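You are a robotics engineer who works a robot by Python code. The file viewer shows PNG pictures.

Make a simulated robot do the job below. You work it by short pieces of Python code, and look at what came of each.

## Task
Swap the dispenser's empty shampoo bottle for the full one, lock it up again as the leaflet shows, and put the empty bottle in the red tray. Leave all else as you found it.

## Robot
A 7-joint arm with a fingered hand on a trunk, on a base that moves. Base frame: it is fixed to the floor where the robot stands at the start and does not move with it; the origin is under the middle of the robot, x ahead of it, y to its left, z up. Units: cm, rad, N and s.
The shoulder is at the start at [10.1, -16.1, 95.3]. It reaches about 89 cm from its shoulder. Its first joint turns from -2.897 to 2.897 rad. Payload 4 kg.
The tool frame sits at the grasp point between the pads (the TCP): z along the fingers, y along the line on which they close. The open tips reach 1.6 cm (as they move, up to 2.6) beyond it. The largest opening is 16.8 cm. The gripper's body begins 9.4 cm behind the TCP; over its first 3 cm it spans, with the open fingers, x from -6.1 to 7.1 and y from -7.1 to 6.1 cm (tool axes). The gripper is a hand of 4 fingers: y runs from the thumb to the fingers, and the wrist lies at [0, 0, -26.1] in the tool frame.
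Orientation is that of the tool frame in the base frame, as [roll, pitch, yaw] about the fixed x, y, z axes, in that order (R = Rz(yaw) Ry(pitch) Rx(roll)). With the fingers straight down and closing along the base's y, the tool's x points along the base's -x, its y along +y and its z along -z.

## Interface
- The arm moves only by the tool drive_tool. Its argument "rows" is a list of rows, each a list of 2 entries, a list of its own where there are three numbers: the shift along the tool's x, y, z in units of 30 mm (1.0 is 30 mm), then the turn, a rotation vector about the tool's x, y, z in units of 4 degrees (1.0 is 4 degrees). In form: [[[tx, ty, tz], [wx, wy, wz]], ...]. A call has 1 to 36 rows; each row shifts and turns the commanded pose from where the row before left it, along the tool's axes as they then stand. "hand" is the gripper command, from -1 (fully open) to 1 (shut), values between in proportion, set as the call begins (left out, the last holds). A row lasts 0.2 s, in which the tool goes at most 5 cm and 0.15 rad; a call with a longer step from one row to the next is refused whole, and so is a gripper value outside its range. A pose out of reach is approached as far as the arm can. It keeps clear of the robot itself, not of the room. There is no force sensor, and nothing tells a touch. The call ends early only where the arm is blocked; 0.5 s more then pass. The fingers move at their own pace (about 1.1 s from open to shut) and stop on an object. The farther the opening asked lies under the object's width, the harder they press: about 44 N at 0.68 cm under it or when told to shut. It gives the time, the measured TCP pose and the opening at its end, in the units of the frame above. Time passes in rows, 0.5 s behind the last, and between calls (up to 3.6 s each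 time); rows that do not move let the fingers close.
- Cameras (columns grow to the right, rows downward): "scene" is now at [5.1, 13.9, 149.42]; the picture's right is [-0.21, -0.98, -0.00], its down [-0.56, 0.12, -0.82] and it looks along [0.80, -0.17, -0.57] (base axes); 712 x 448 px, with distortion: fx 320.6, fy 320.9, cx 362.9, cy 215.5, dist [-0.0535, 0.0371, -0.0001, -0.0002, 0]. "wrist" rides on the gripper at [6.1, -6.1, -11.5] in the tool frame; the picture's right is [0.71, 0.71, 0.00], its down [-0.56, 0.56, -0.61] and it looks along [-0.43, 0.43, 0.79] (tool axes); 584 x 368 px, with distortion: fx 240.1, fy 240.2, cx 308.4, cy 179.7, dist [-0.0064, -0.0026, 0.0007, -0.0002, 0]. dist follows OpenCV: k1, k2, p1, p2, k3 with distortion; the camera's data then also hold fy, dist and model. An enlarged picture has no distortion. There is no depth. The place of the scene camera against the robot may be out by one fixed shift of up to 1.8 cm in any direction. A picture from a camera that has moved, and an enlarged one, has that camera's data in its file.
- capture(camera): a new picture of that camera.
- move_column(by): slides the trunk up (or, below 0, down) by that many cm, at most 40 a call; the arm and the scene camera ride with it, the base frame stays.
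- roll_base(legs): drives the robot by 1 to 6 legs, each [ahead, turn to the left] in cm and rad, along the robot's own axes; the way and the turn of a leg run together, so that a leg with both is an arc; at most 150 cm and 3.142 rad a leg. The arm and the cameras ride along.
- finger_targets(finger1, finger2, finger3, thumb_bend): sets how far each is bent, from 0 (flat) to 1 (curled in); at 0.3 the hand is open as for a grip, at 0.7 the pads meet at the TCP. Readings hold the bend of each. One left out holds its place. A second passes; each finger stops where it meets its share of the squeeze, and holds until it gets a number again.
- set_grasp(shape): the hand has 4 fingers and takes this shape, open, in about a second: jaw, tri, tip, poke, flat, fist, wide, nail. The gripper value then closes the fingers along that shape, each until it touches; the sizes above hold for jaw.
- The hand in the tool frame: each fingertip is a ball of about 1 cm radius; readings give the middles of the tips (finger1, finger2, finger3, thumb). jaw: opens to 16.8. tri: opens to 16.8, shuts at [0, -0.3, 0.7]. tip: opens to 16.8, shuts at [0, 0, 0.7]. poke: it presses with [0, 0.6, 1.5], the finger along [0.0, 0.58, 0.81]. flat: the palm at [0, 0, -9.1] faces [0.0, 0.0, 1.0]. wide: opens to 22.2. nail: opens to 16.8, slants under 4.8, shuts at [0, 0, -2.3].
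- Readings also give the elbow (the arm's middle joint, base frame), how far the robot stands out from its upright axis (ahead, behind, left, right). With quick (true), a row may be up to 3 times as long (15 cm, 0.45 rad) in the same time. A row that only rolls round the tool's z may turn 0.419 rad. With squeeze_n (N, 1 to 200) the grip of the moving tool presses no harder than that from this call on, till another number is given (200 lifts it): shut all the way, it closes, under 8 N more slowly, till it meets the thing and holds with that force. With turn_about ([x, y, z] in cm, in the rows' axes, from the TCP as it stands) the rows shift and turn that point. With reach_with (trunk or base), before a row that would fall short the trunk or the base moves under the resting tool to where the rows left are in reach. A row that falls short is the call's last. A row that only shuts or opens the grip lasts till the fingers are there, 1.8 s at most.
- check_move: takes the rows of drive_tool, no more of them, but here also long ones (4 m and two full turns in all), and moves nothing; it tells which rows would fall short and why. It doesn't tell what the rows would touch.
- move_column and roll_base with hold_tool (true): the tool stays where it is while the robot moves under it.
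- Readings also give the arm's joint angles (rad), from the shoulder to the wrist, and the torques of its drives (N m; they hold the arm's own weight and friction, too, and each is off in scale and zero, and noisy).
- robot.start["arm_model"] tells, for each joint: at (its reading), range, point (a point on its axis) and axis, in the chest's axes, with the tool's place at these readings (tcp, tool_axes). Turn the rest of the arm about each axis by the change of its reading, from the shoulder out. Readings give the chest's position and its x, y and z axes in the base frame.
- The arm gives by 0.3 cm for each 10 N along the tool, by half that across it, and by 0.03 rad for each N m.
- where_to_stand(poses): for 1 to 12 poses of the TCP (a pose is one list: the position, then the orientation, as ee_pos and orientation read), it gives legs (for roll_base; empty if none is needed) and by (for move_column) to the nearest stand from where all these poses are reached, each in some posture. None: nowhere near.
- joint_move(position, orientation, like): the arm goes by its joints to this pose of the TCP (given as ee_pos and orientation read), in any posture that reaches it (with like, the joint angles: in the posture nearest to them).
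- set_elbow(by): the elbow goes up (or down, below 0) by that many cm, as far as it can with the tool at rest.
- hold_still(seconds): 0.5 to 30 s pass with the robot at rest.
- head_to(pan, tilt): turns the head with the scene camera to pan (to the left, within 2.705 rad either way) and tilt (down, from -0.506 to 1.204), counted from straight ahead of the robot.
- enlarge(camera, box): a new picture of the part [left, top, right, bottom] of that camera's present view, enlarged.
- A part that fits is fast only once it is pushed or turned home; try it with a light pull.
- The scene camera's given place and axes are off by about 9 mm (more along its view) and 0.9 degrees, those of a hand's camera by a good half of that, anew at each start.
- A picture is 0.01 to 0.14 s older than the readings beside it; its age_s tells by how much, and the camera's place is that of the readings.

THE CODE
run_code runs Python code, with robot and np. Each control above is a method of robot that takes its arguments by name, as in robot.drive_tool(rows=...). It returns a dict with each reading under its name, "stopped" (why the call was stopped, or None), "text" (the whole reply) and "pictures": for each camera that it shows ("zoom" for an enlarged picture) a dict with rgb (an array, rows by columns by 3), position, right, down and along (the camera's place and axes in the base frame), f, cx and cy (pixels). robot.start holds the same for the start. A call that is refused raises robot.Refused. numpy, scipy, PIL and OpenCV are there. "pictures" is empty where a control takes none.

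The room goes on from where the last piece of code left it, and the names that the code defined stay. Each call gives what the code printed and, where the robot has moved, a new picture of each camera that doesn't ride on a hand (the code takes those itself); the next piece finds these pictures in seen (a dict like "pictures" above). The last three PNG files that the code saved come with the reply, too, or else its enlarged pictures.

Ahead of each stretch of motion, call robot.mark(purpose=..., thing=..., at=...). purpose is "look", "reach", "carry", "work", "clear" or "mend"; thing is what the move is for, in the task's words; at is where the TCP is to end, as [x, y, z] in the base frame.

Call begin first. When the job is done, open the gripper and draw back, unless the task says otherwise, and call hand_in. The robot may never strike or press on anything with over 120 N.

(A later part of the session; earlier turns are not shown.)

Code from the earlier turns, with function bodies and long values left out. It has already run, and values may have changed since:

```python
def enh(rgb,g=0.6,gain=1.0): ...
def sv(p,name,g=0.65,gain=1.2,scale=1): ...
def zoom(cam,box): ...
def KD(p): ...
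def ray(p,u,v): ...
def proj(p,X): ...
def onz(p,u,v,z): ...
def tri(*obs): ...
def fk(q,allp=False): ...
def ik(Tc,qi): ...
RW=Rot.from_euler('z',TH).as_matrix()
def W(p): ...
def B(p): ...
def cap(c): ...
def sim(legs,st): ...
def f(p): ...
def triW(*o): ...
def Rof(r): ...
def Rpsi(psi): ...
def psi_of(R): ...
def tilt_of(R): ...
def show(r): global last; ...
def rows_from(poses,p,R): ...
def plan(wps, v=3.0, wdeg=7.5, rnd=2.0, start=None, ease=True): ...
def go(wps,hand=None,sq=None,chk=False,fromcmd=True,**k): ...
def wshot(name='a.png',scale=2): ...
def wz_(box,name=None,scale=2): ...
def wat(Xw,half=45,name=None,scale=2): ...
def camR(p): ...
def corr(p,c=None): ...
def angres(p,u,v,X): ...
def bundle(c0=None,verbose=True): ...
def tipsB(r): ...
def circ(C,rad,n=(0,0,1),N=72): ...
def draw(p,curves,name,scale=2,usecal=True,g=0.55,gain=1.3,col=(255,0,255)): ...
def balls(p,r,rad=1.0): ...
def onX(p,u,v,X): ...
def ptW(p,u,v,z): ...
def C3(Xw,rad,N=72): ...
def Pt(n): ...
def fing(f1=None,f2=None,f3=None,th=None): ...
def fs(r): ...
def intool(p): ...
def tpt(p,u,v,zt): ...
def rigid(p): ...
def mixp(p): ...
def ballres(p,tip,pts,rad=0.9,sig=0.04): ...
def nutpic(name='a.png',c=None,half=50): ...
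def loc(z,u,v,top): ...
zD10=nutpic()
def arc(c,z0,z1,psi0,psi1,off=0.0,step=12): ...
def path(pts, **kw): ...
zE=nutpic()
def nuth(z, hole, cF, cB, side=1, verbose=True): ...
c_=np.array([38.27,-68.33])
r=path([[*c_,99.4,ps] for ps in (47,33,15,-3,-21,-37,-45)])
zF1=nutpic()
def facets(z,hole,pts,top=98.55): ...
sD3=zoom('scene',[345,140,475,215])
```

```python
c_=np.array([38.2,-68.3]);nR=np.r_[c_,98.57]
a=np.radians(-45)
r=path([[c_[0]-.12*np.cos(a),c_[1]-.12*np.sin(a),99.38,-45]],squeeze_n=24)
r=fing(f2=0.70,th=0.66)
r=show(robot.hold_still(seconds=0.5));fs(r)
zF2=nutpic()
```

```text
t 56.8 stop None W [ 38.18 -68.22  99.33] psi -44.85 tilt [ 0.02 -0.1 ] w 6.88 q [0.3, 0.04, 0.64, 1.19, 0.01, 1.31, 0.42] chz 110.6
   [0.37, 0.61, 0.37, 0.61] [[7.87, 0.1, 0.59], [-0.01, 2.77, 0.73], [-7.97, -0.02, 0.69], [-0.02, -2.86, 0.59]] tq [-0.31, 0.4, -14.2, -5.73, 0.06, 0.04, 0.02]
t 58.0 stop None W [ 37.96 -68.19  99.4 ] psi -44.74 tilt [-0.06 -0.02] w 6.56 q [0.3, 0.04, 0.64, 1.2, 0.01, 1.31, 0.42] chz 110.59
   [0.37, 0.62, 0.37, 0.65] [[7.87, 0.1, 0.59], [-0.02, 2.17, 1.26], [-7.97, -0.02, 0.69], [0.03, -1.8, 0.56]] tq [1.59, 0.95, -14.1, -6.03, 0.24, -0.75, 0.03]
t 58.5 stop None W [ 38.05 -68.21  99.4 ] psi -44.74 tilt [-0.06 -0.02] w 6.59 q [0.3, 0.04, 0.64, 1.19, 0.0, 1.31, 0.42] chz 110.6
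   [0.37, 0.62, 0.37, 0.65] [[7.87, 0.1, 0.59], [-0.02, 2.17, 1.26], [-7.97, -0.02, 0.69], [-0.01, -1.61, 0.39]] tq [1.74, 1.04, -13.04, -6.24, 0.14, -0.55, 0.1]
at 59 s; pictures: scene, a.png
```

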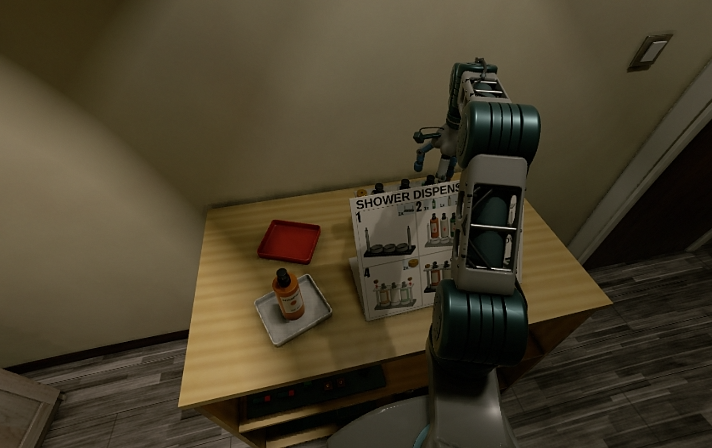

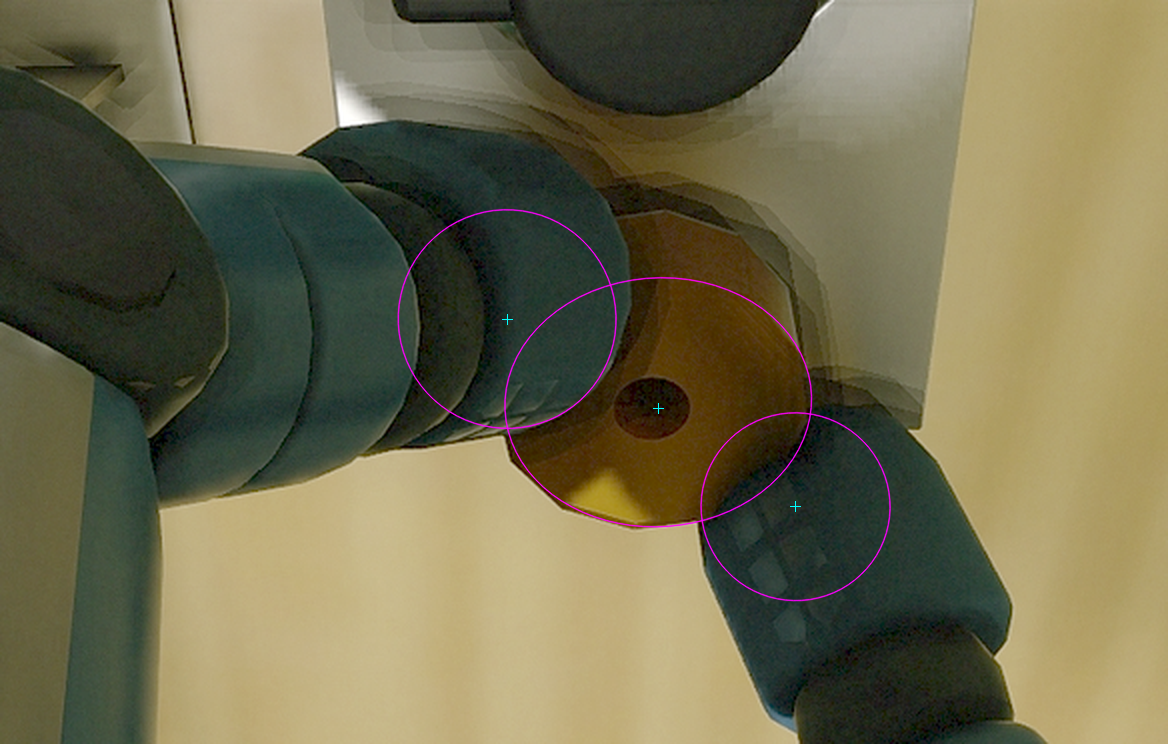

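```python
robot.mark(purpose='mend',thing='right nut',at=B([*c_,101.1]).tolist())
r=fing(0.50,0.60,0.50,0.60)
r=path([[*c_,100.2,-45],[*c_,101.1,-45]],squeeze_n=44)
r=fing(0.69,0.69,0.69,0.69)
r=show(robot.hold_still(seconds=0.5));fs(r)
zG=nutpic();wshot('b.png')
rows=[[[0,0,0],[0,0,5.0]]]*6
print(robot.check_move(rows=rows)['text'])
print(robot.check_move(rows=[[[0,0,0],[0,0,-5.0]]]*12)['text'])
```

```text
t 59.8 stop None W [ 38.14 -68.34  99.43] psi -44.79 tilt [-0.15 -0.02] w 4.46 q [0.3, 0.04, 0.64, 1.19, 0.01, 1.31, 0.42] chz 110.6
   [0.5, 0.58, 0.5, 0.59] [[5.27, 0.06, 0.58], [0.02, 3.38, 0.93], [-5.1, 0.03, 0.61], [-0.04, -2.98, 0.58]] tq [0.01, 0.4, -14.39, -5.76, -0.03, 0.1, 0.05]
t 60.8 stop None W [ 38.29 -68.29 101.22] psi -44.79 tilt [-0.15 -0.02] w 4.46 q [0.3, 0.04, 0.64, 1.14, 0.01, 1.37, 0.42] chz 110.59
   [0.5, 0.6, 0.5, 0.59] [[5.09, 0.0, 0.58], [0.04, 3.14, 0.74], [-5.1, 0.1, 0.52], [-0.04, -2.98, 0.58]] tq [-0.01, 0.19, -14.01, -6.09, 0.07, 0.06, 0.0]
t 62.0 stop None W [ 38.27 -68.3  101.22] psi -44.79 tilt [-0.15 -0.02] w 0.3 q [0.3, 0.04, 0.64, 1.14, 0.01, 1.37, 0.42] chz 110.6
   [0.68, 0.69, 0.68, 0.69] [[1.44, -0.03, 0.65], [0.02, 1.22, 0.7], [-1.4, -0.03, 0.82], [-0.03, -1.09, 0.67]] tq [0.15, 0.4, -14.18, -6.09, 0.0, 0.09, 0.04]
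t 62.5 stop None W [ 38.28 -68.29 101.21] psi -44.79 tilt [-0.15 -0.02] w 0.25 q [0.3, 0.04, 0.64, 1.14, 0.01, 1.37, 0.42] chz 110.6
   [0.68, 0.69, 0.68, 0.69] [[1.26, -0.06, 0.69], [0.02, 1.22, 0.7], [-1.3, -0.03, 0.74], [-0.03, -1.19, 0.71]] tq [0.28, 0.28, -14.63, -5.81, 0.0, 0.09, 0.0]
every row is in reach
fingertips at the last pose, as now bent (base frame): [[83.7, -53.5, 100.4], [82.5, -52.2, 100.4], [83.7, -50.9, 100.3], [84.9, -52.2, 100.4]]
every row is in reach
fingertips at the last pose, as now bent (base frame): [[83.7, -53.5, 100.4], [82.5, -52.2, 100.4], [83.7, -50.9, 100.3], [84.9, -52.2, 100.4]]
at 63 s; pictures: scene, a.png, b.png
```

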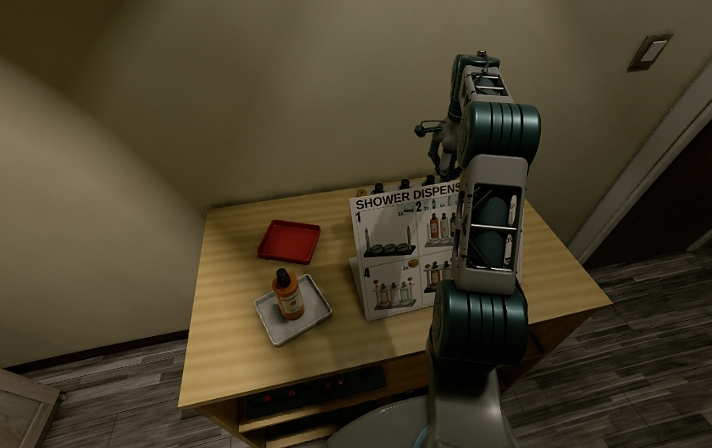

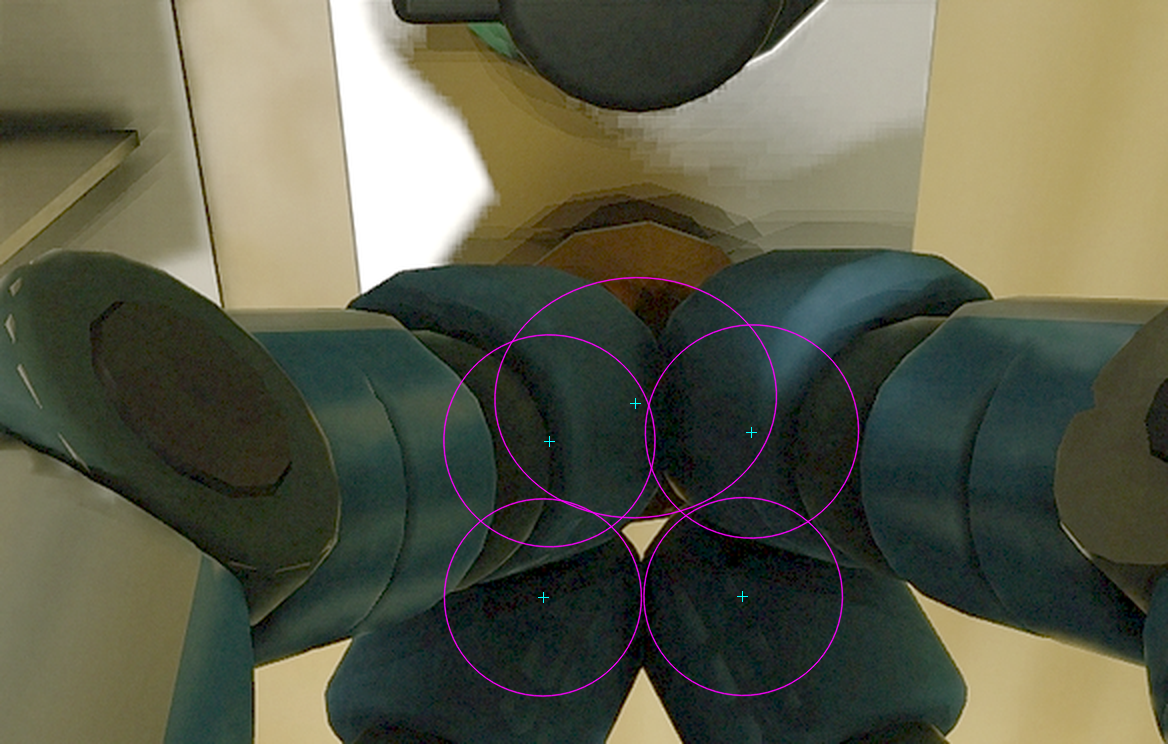

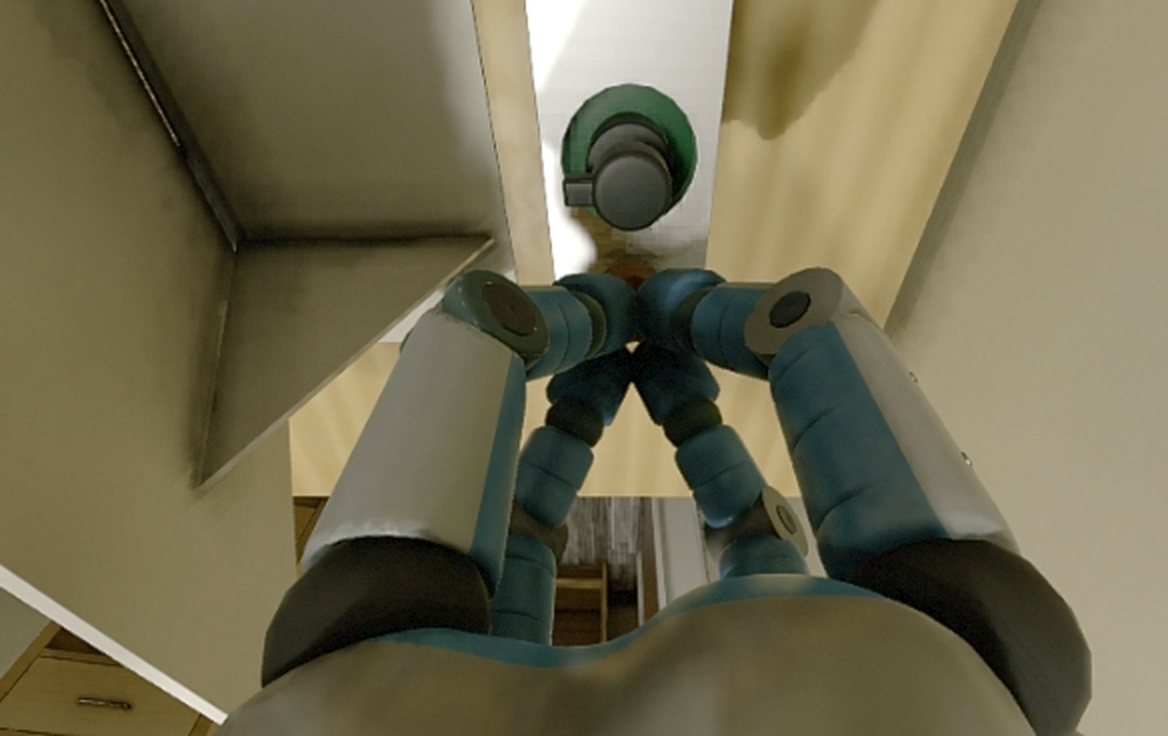

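```python
def spin(c,z0,z1,p0,p1,step=21):
    n=int(np.ceil(abs(p1-p0)/step));w_=np.r_[.5,np.ones(n-1),.5] if n>1 else np.ones(1);t=np.cumsum(w_)/w_.sum()
    return [[c[0],c[1],z0+(z1-z0)*k,p0+(p1-p0)*k] for k in t]
robot.mark(purpose='work',thing='right nut',at=B([*c_,99.6]).tolist())
c_=np.array([38.18,-68.32])
r=path(spin(c_,101.1,101.1,-45,-165)+[[*c_,100.5,-165],[*c_,100.0,-165],[*c_,99.55,-165]])
zG1=nutpic();wshot('b.png')
```

```text
t 65.0 stop None W [ 38.14 -68.38 100.35] psi -165.34 tilt [ 0.32 -0.39] w 0.2 q [0.05, 0.37, 0.68, 1.1, 0.02, 1.36, 2.43] chz 110.53
   [0.69, 0.69, 0.68, 0.69] [[1.15, 0.08, 0.74], [0.02, 1.22, 0.7], [-1.37, 0.05, 0.81], [-0.03, -1.19, 0.71]] tq [-1.26, -0.22, -7.73, -1.78, -0.12, 0.19, -0.02]
at 65 s; pictures: scene, a.png, b.png
```

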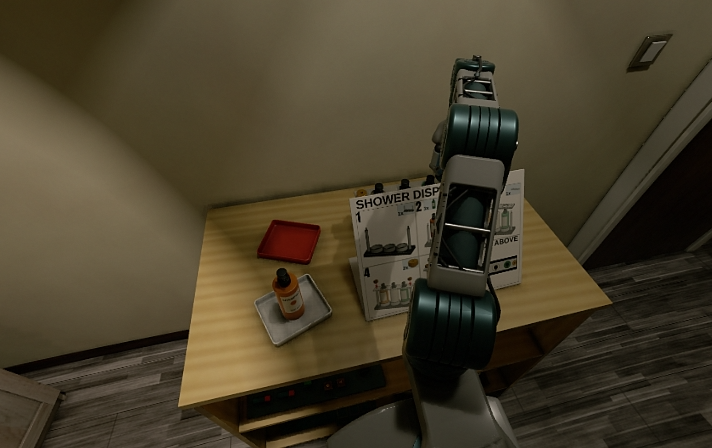

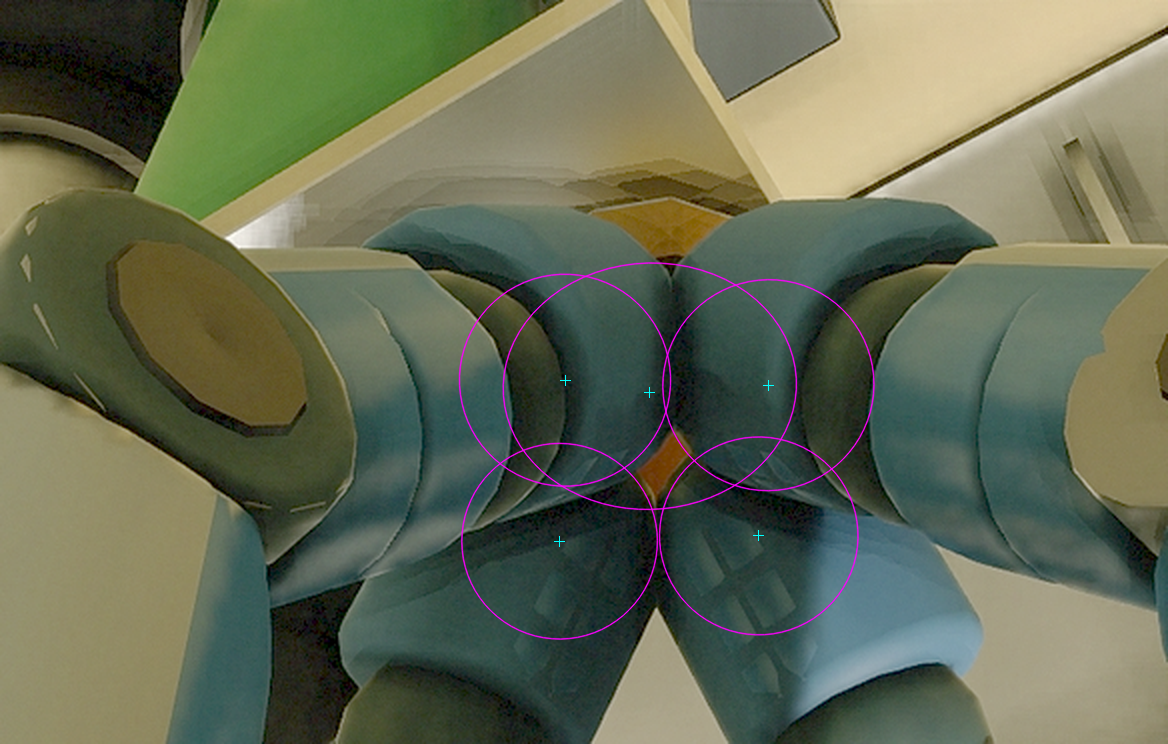

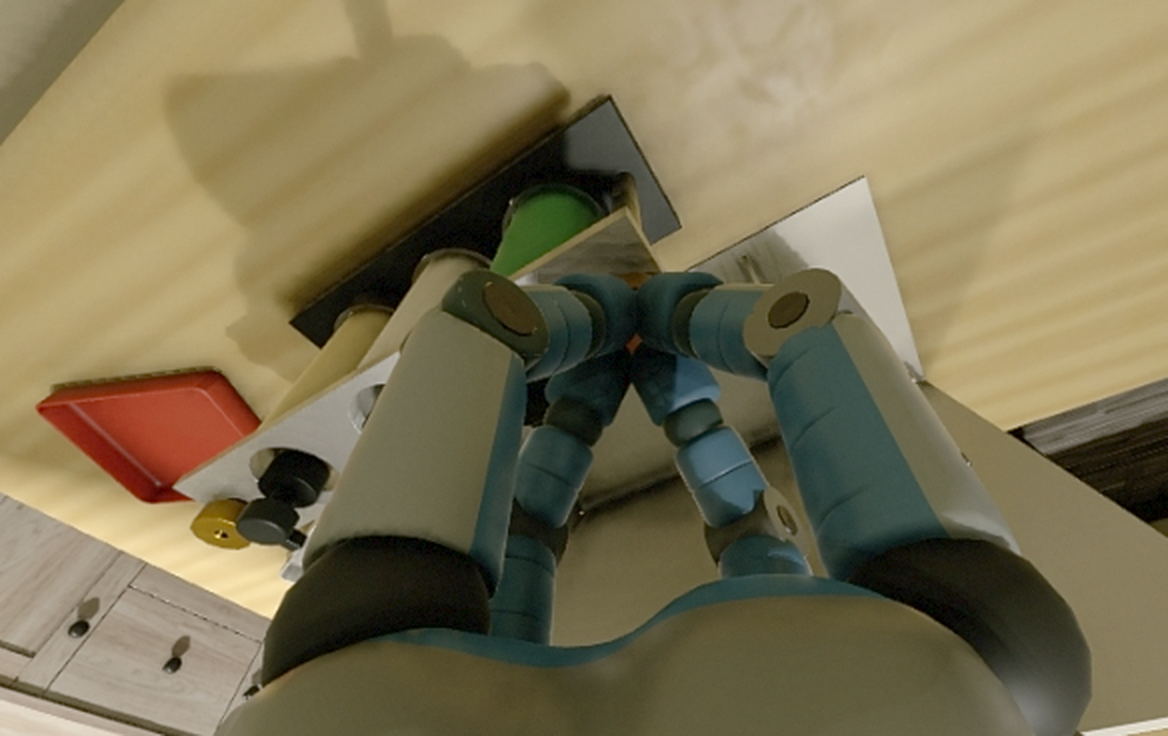

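```python
r=path(spin(c_,99.7,99.85,-165,120,step=18))
zG2=nutpic();wshot('b.png')
```

```text
t 69.0 stop None W [ 38.14 -68.19 100.55] psi 119.94 tilt [-0.07  0.13] w 0.26 q [0.58, -0.34, 0.68, 1.09, -0.01, 1.37, -2.34] chz 110.52
   [0.68, 0.69, 0.68, 0.68] [[1.29, -0.03, 0.74], [0.02, 1.22, 0.7], [-1.27, -0.01, 0.69], [-0.01, -1.3, 0.56]] tq [1.8, 0.71, -9.63, -3.11, 0.25, -0.52, -0.06]
at 69 s; pictures: scene, a.png, b.png
```

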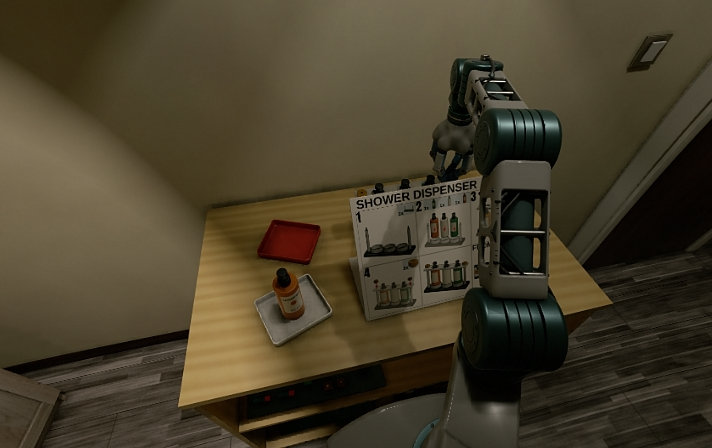

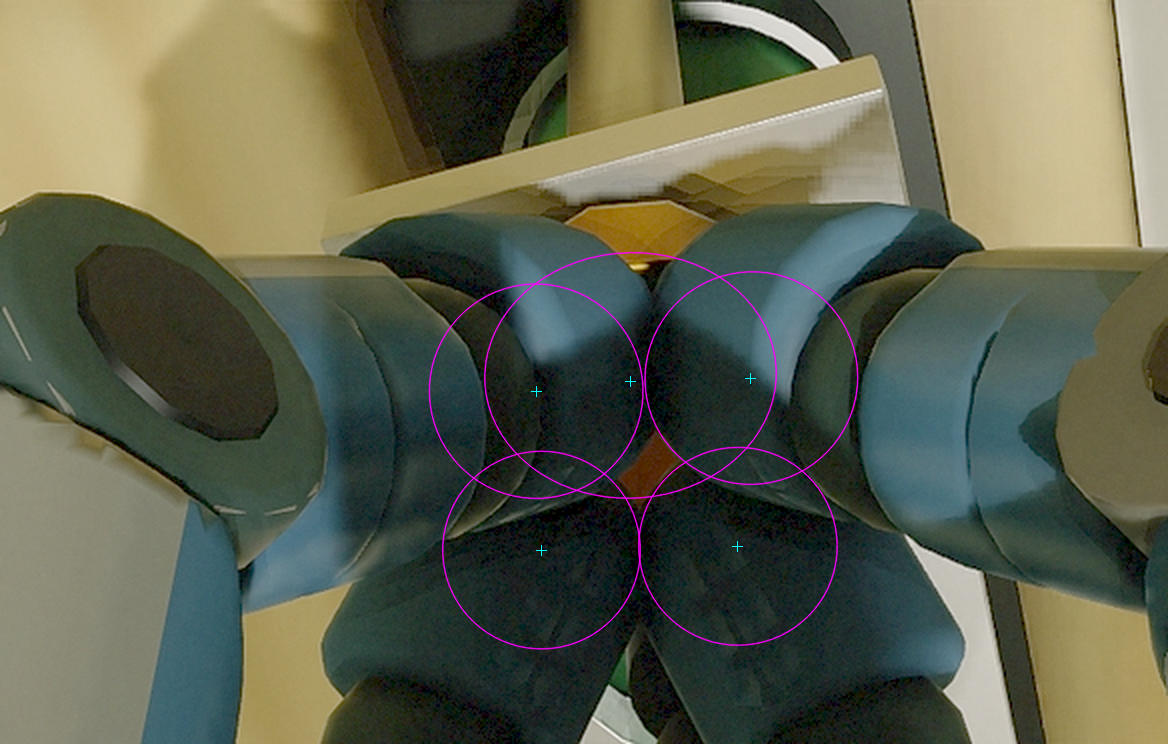

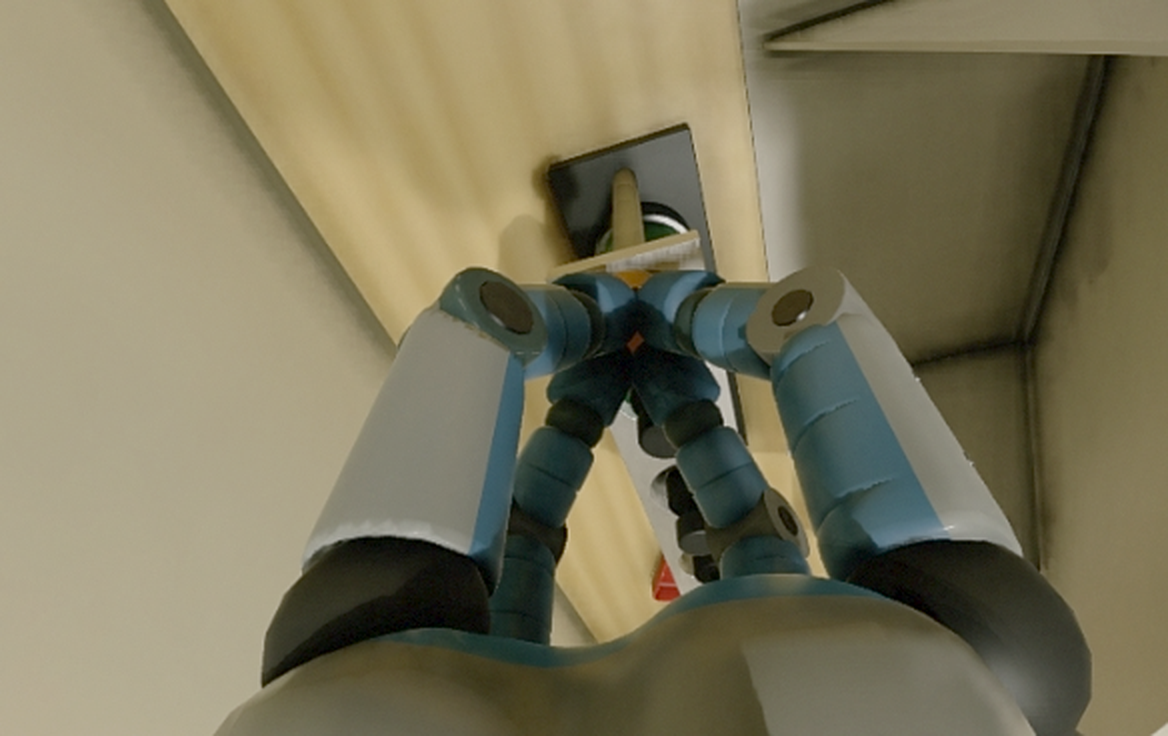

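```python
def knurlh(z,pts,cF,cB,side=1,R=1.39):
    it=intool(z);zt=z['p'][2]-96.9
    a=onz(it,cF[0]/2,cF[1]/2,zt);b=onz(it,cB[0]/2,cB[1]/2,zt);wd=np.linalg.norm(a-b)
    cam=it['position'];k_=5.58/wd;a=cam+(a-cam)*k_;b=cam+(b-cam)*k_
    e=(b-a)/5.58;n=np.array([e[1],-e[0],0])*side;pin=(a+b)/2+n*1.5
    out=[]
    for u,v in pts:
        o,d=ray(it,u/2,v/2);q=(o-pin)[:2];A=d[:2]@d[:2];Bq=q@d[:2];C=q@q-R*R
        t=(-Bq-np.sqrt(Bq*Bq-A*C))/A;X=o+d*t;w_=RW.T@z['R']@(X-pin)
        out.append((round(pin[2]-X[2],3),round(np.degrees(np.arctan2(w_[1],w_[0]))%30,1)))
    print('w %.2f'%wd,out,'pin',pin,W(z['p']+z['R']@pin))
knurlh(zD10,[(592,214),(676,211)],(341,409),(891,461))
knurlh(zF1,[(570,206),(652,193)],(358,425),(915,415))
knurlh(zE,[(601,197),(684,197)],(514,8),(457,503))
knurlh(zG2,[(587,205),(668,200)],(884,91),(323,243))
z=wat(np.r_[c_,97.6],40,'a.png')
```

```text
w 5.61 [(np.float64(0.475), np.float64(26.8)), (np.float64(0.491), np.float64(25.7))] pin [-0.12 -0.04  2.34] [ 38.17 -68.33  96.98]
w 5.58 [(np.float64(0.555), np.float64(26.1)), (np.float64(0.565), np.float64(25.6))] pin [ 0.03 -0.11  2.35] [ 38.18 -68.37  96.9 ]
w 5.56 [(np.float64(0.421), np.float64(24.1)), (np.float64(0.427), np.float64(23.0))] pin [0.02 0.31 2.43] [ 38.23 -68.41  96.84]
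w 5.62 [(np.float64(0.454), np.float64(6.5)), (np.float64(0.495), np.float64(4.8))] pin [ 0.05 -0.02  3.54] [ 38.1  -68.22  97.01]
at 69 s; pictures: a.png
```

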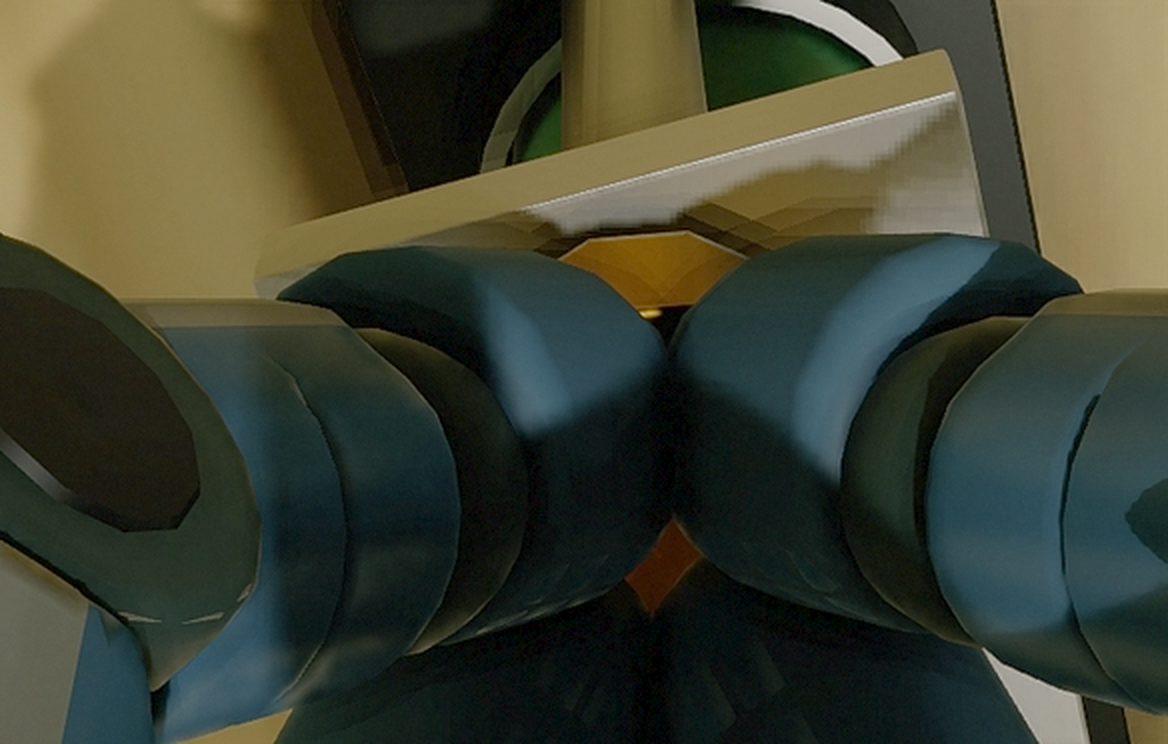

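```python
def hpic(name,half=40):
    # fixed box in the wrist picture
    z=wz_([318-half*584/368,165-half,318+half*584/368,165+half]);sv(z,name,g=.5,gain=1.5,scale=2);return z
def wind(c,zp,zup,p0,p1,zdn):
    return [[*c,zup-0.5,p0],[*c,zup,p0]]+spin(c,zup,zup,p0,p1)+[[*c,zup-0.7,p1],[*c,zdn,p1]]
zH0=hpic('a.png')
r=path(wind(c_,99.85,101.4,120,-165,99.85))
zH1=hpic('b.png')
r=path(spin(c_,99.85,100.0,-165,120,step=18))
zH2=hpic('c.png')
```

```text
t 73.3 stop None W [ 38.05 -68.42 100.37] psi -165.17 tilt [ 0.38 -0.19] w 0.3 q [0.02, 0.41, 0.68, 1.09, 0.0, 1.37, 2.43] chz 110.46
   [0.68, 0.69, 0.68, 0.69] [[1.29, -0.03, 0.74], [0.02, 1.22, 0.7], [-1.27, -0.01, 0.69], [0.08, -1.19, 0.73]] tq [-0.3, -0.08, -9.08, -3.19, -0.01, 0.05, -0.06]
t 77.3 stop None W [ 38.05 -68.45 100.4 ] psi 119.60 tilt [ 0.12 -0.1 ] w 0.37 q [0.56, -0.32, 0.66, 1.11, 0.0, 1.36, -2.36] chz 110.43
   [0.68, 0.7, 0.69, 0.67] [[1.4, -0.07, 0.78], [-0.04, 1.14, 0.66], [-1.26, -0.05, 0.52], [-0.03, -1.15, 0.51]] tq [-0.74, 0.51, -10.88, -3.92, -0.04, 0.01, 0.06]
at 77 s; pictures: scene, a.png, b.png, c.png
```

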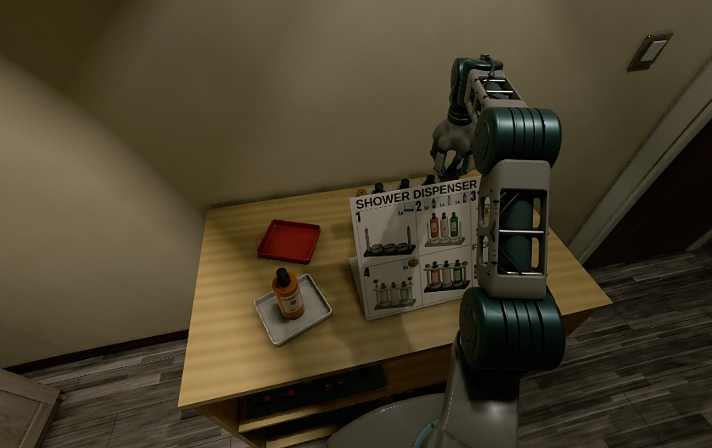

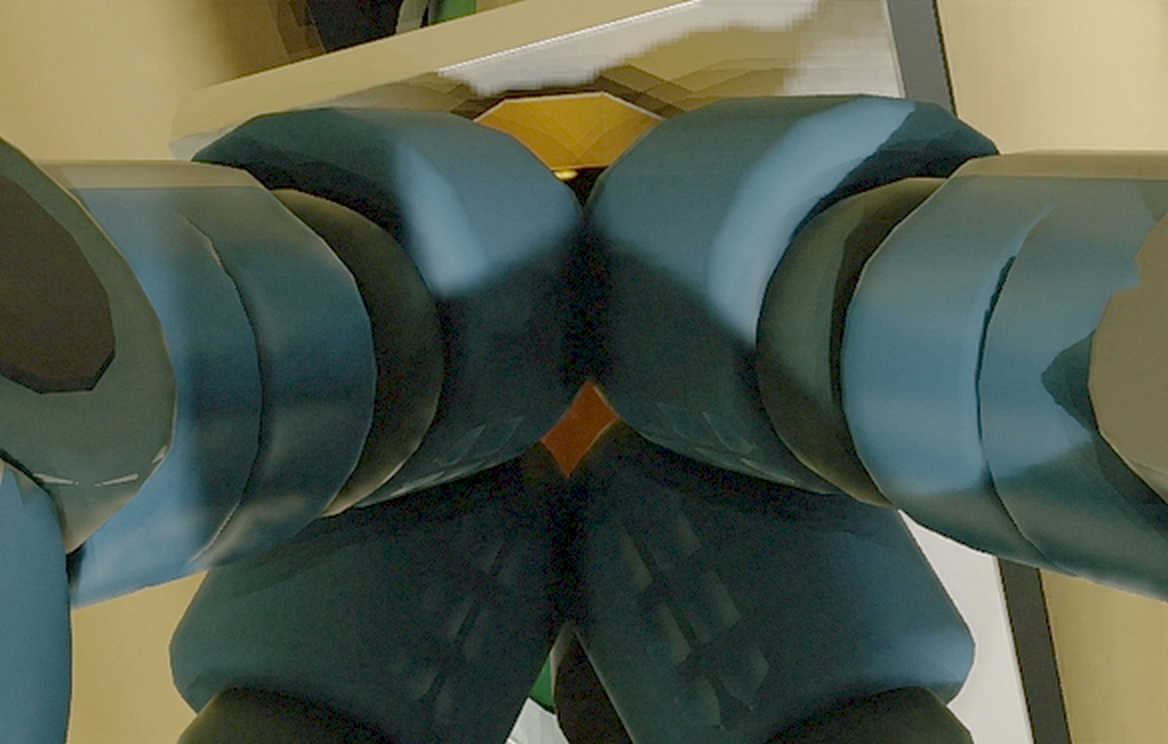

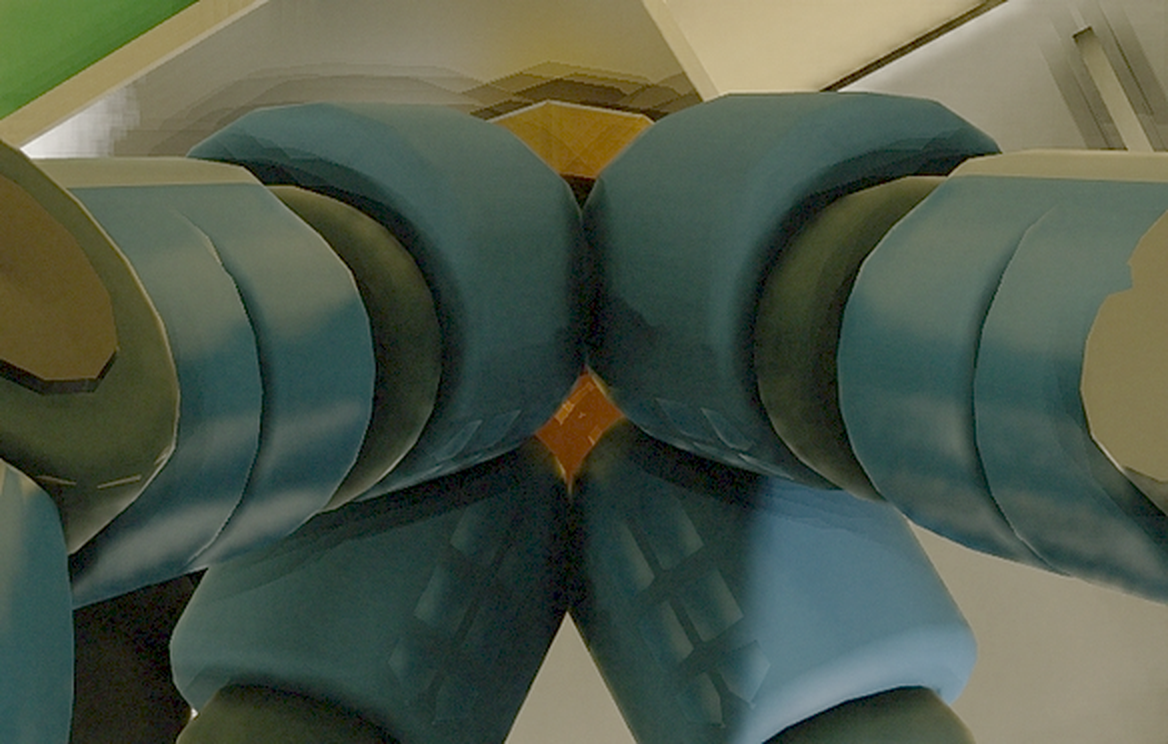

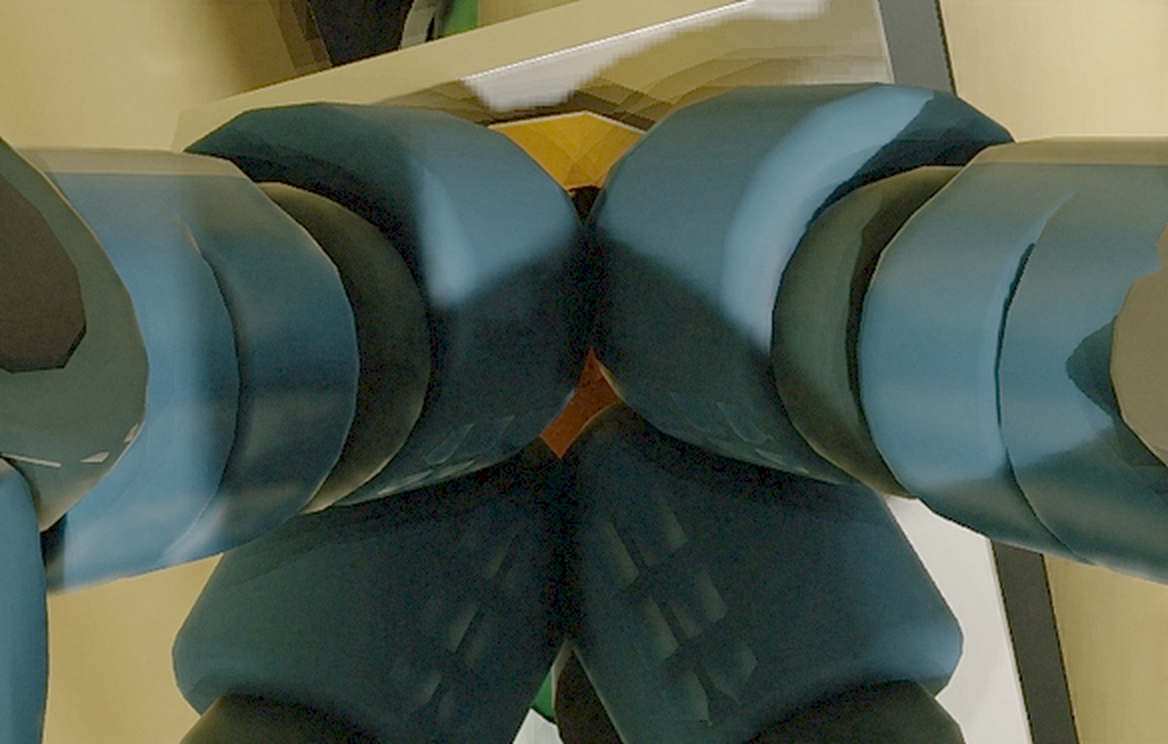

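```python
r=path([[*c_,100.9,120],[*c_,101.3,120]]+spin(c_,101.3,101.0,120,-35))
r=fing(0.37,0.61,0.37,0.61)
zI=nutpic();zI2=wat(nR,22,'b.png')
```

```text
t 80.0 stop None W [ 38.28 -68.33 101.12] psi -35.28 tilt [-0.09 -0.08] w 0.35 q [0.28, 0.06, 0.64, 1.14, 0.01, 1.36, 0.24] chz 110.64
   [0.68, 0.68, 0.68, 0.69] [[1.4, -0.07, 0.78], [0.03, 1.27, 0.71], [-1.27, 0.01, 0.72], [0.03, -1.15, 0.77]] tq [0.29, 0.03, -14.33, -5.83, -0.08, -0.04, -0.03]
t 81.3 stop None W [ 38.3  -68.31 101.1 ] psi -35.11 tilt [-0.04 -0.11] w 6.44 q [0.28, 0.06, 0.64, 1.14, 0.01, 1.36, 0.24] chz 110.64
   [0.39, 0.61, 0.41, 0.62] [[7.4, 0.06, 0.82], [0.06, 2.82, 0.56], [-7.08, -0.03, 0.85], [0.0, -2.76, 0.71]] tq [-0.07, 0.21, -14.53, -5.9, 0.03, 0.05, 0.02]
at 81 s; pictures: scene, a.png, b.png
```

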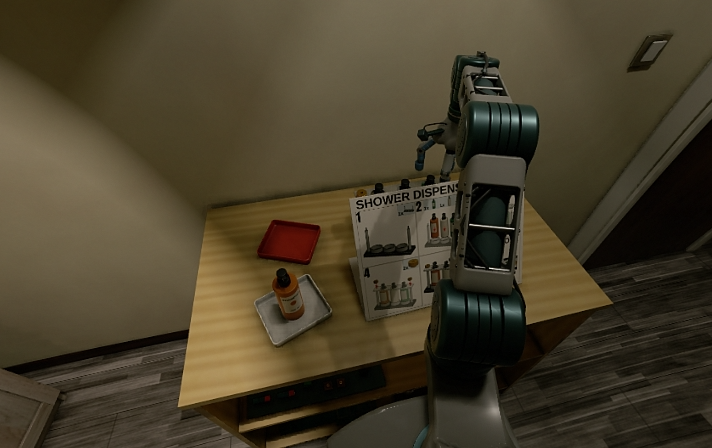

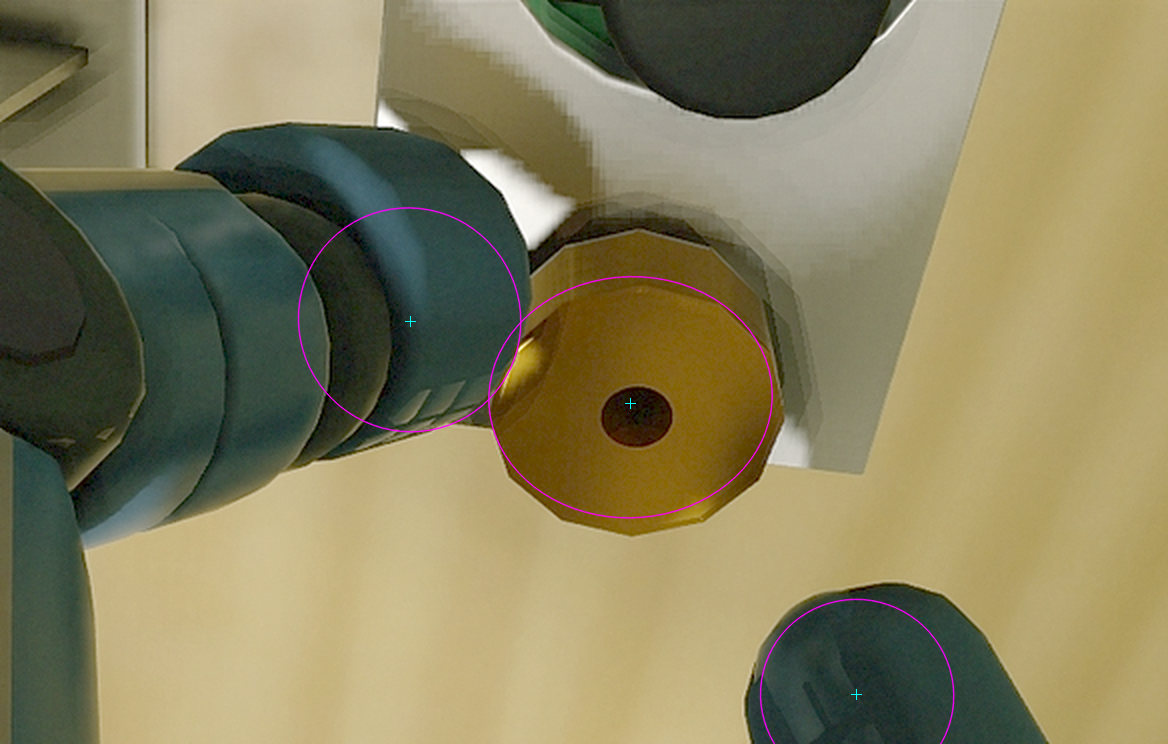

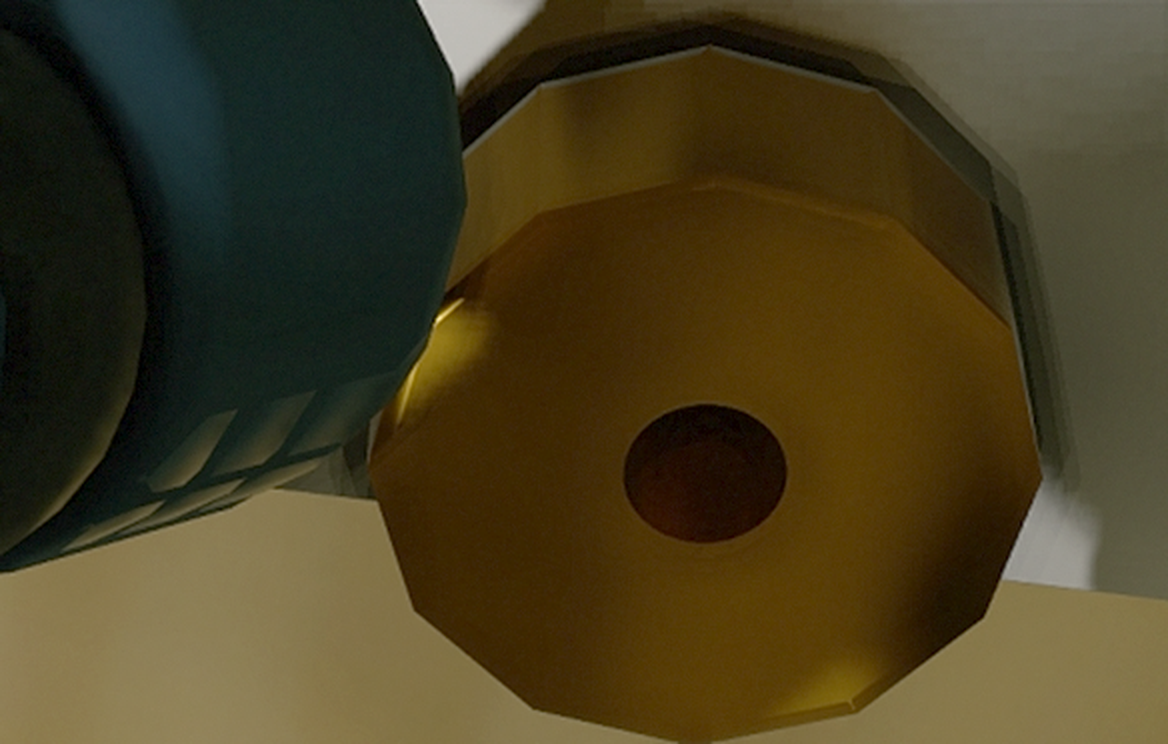

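```python
def isect(a,b,c,d):
    l1=np.cross([*a,1],[*b,1]);l2=np.cross([*c,1],[*d,1]);x=np.cross(l1,l2);return x[:2]/x[2]
cF=isect((385,0),(377,123),(863,474),(465,424));print(cF)
nuth(zI,(637,416),cF,(863,474))
knurlh(zI,[(567,246),(640,229),(713,247)],cF,(863,474))
facets(zI,(637,416),[(490,410),(508,476),(561,519),(632,536),(704,521),(760,479),(784,417)])
sD4=zoom('scene',[345,140,475,215]);sv(sD4,'c.png',scale=2)
```

```text
[358.29 410.59]
w 5.572 h 1.780 miss 0.039 pin tool [-0.03  0.06  4.22] W [ 38.33 -68.38  96.88]
w 5.57 [(np.float64(0.594), np.float64(10.9)), (np.float64(0.626), np.float64(10.4)), (np.float64(0.627), np.float64(9.7))] pin [-0.03  0.06  4.22] [ 38.33 -68.38  96.88]
corner angle 8.9 [7.34 9.13 8.87 9.12 9.27 9.2  9.64]
at 81 s; pictures: c.png
```

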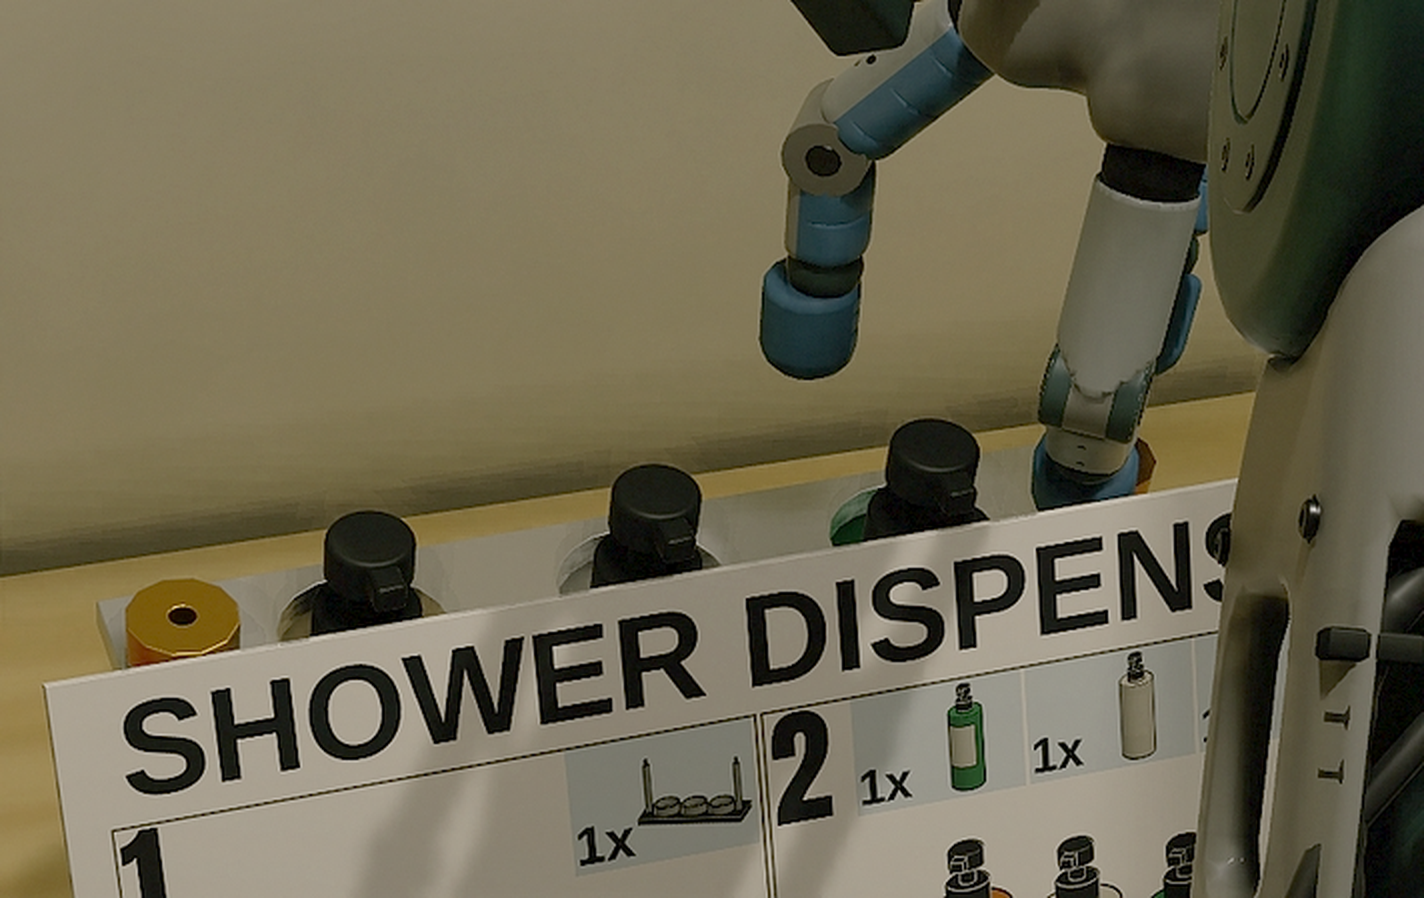

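```python
c_=np.array([38.2,-68.34]);nR=np.r_[c_,98.72]
r=path([[*c_,100.1,-35],[*c_,99.3,-35]])
r=show(robot.drive_tool(rows=[[[0,0,0],[0,0,0]]],hand=1.0,squeeze_n=12));fs(r)
r=show(robot.hold_still(seconds=0.5));fs(r)
zI3=nutpic()
```

```text
t 82.3 stop None W [ 38.21 -68.39  99.22] psi -35.11 tilt [-0.04 -0.11] w 6.88 q [0.28, 0.06, 0.64, 1.19, 0.01, 1.31, 0.24] chz 110.64
   [0.37, 0.61, 0.37, 0.62] [[7.89, 0.02, 0.55], [0.06, 2.82, 0.56], [-7.92, 0.05, 0.75], [0.0, -2.76, 0.71]] tq [0.07, 0.08, -14.45, -5.91, -0.06, 0.19, 0.07]
t 82.9 stop None W [ 38.18 -68.35  99.25] psi -35.11 tilt [-0.04 -0.11] w 2.36 q [0.28, 0.06, 0.64, 1.19, 0.01, 1.31, 0.24] chz 110.64
   [0.06, 0.64, 0.05, 0.65] [[12.33, 0.04, -1.21], [0.01, 2.16, 0.65], [-12.27, -0.02, -1.18], [0.01, -2.11, 0.64]] tq [0.48, 0.33, -14.86, -5.86, -0.03, -0.38, 0.06]
t 83.4 stop None W [ 38.19 -68.36  99.18] psi -35.11 tilt [-0.21 -0.13] w 2.35 q [0.28, 0.06, 0.64, 1.19, 0.01, 1.31, 0.24] chz 110.64
   [0.08, 0.65, 0.08, 0.64] [[12.0, -0.03, -0.91], [0.02, 2.02, 0.57], [-12.09, -0.03, -0.93], [-0.02, -2.02, 0.58]] tq [0.24, 0.54, -15.09, -6.4, 0.08, -0.46, 0.01]
at 83 s; pictures: scene, a.png
```

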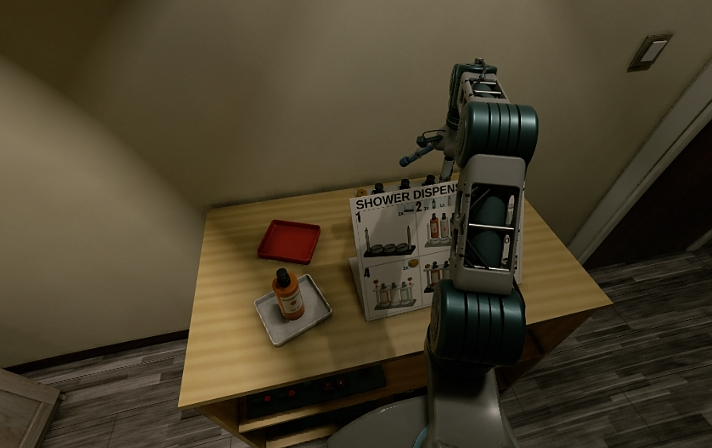

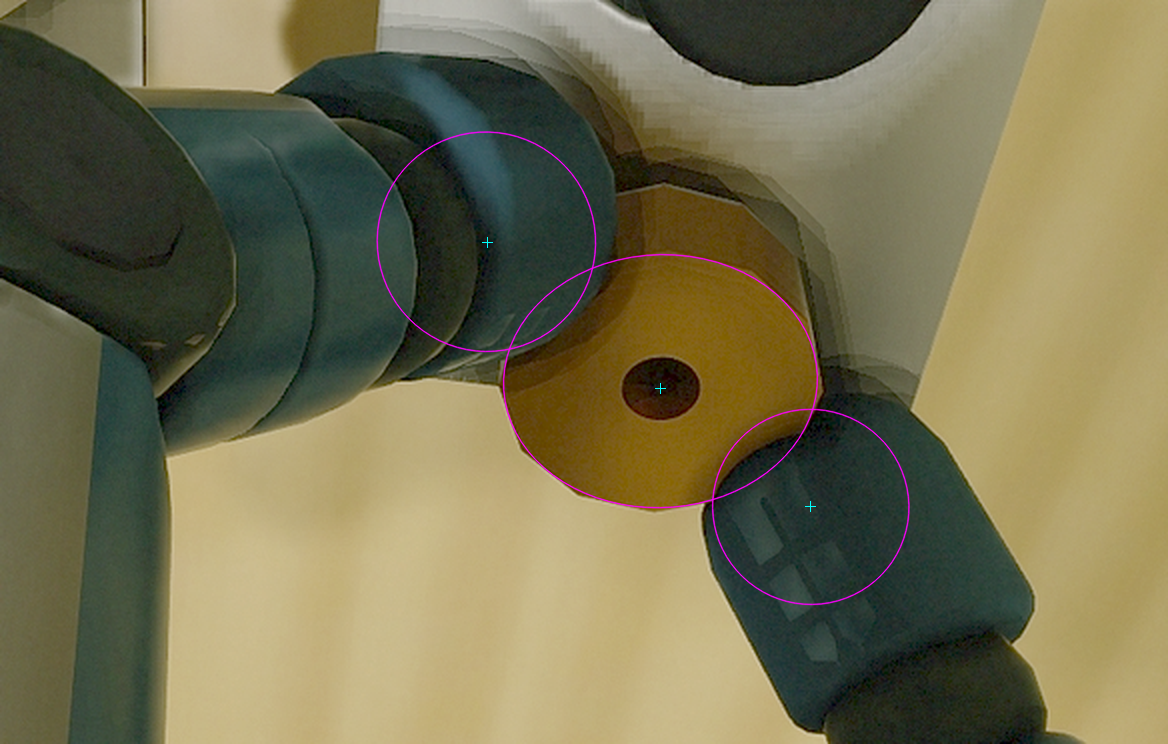

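```python
r=path([[*c_,99.48,-35],[*c_,99.65,-35]])
zI4=nutpic()
```

```text
t 84.4 stop None W [ 38.17 -68.38  99.26] psi -35.00 tilt [-0.21 -0.14] w 2.35 q [0.28, 0.06, 0.64, 1.19, 0.01, 1.31, 0.24] chz 110.63
   [0.23, 0.65, 0.23, 0.65] [[10.2, 0.01, 0.34], [0.02, 2.02, 0.57], [-10.22, 0.04, 0.3], [-0.06, -1.92, 0.55]] tq [1.85, 0.92, -17.61, -8.15, 0.15, -0.52, 0.07]
at 84 s; pictures: scene, a.png
```

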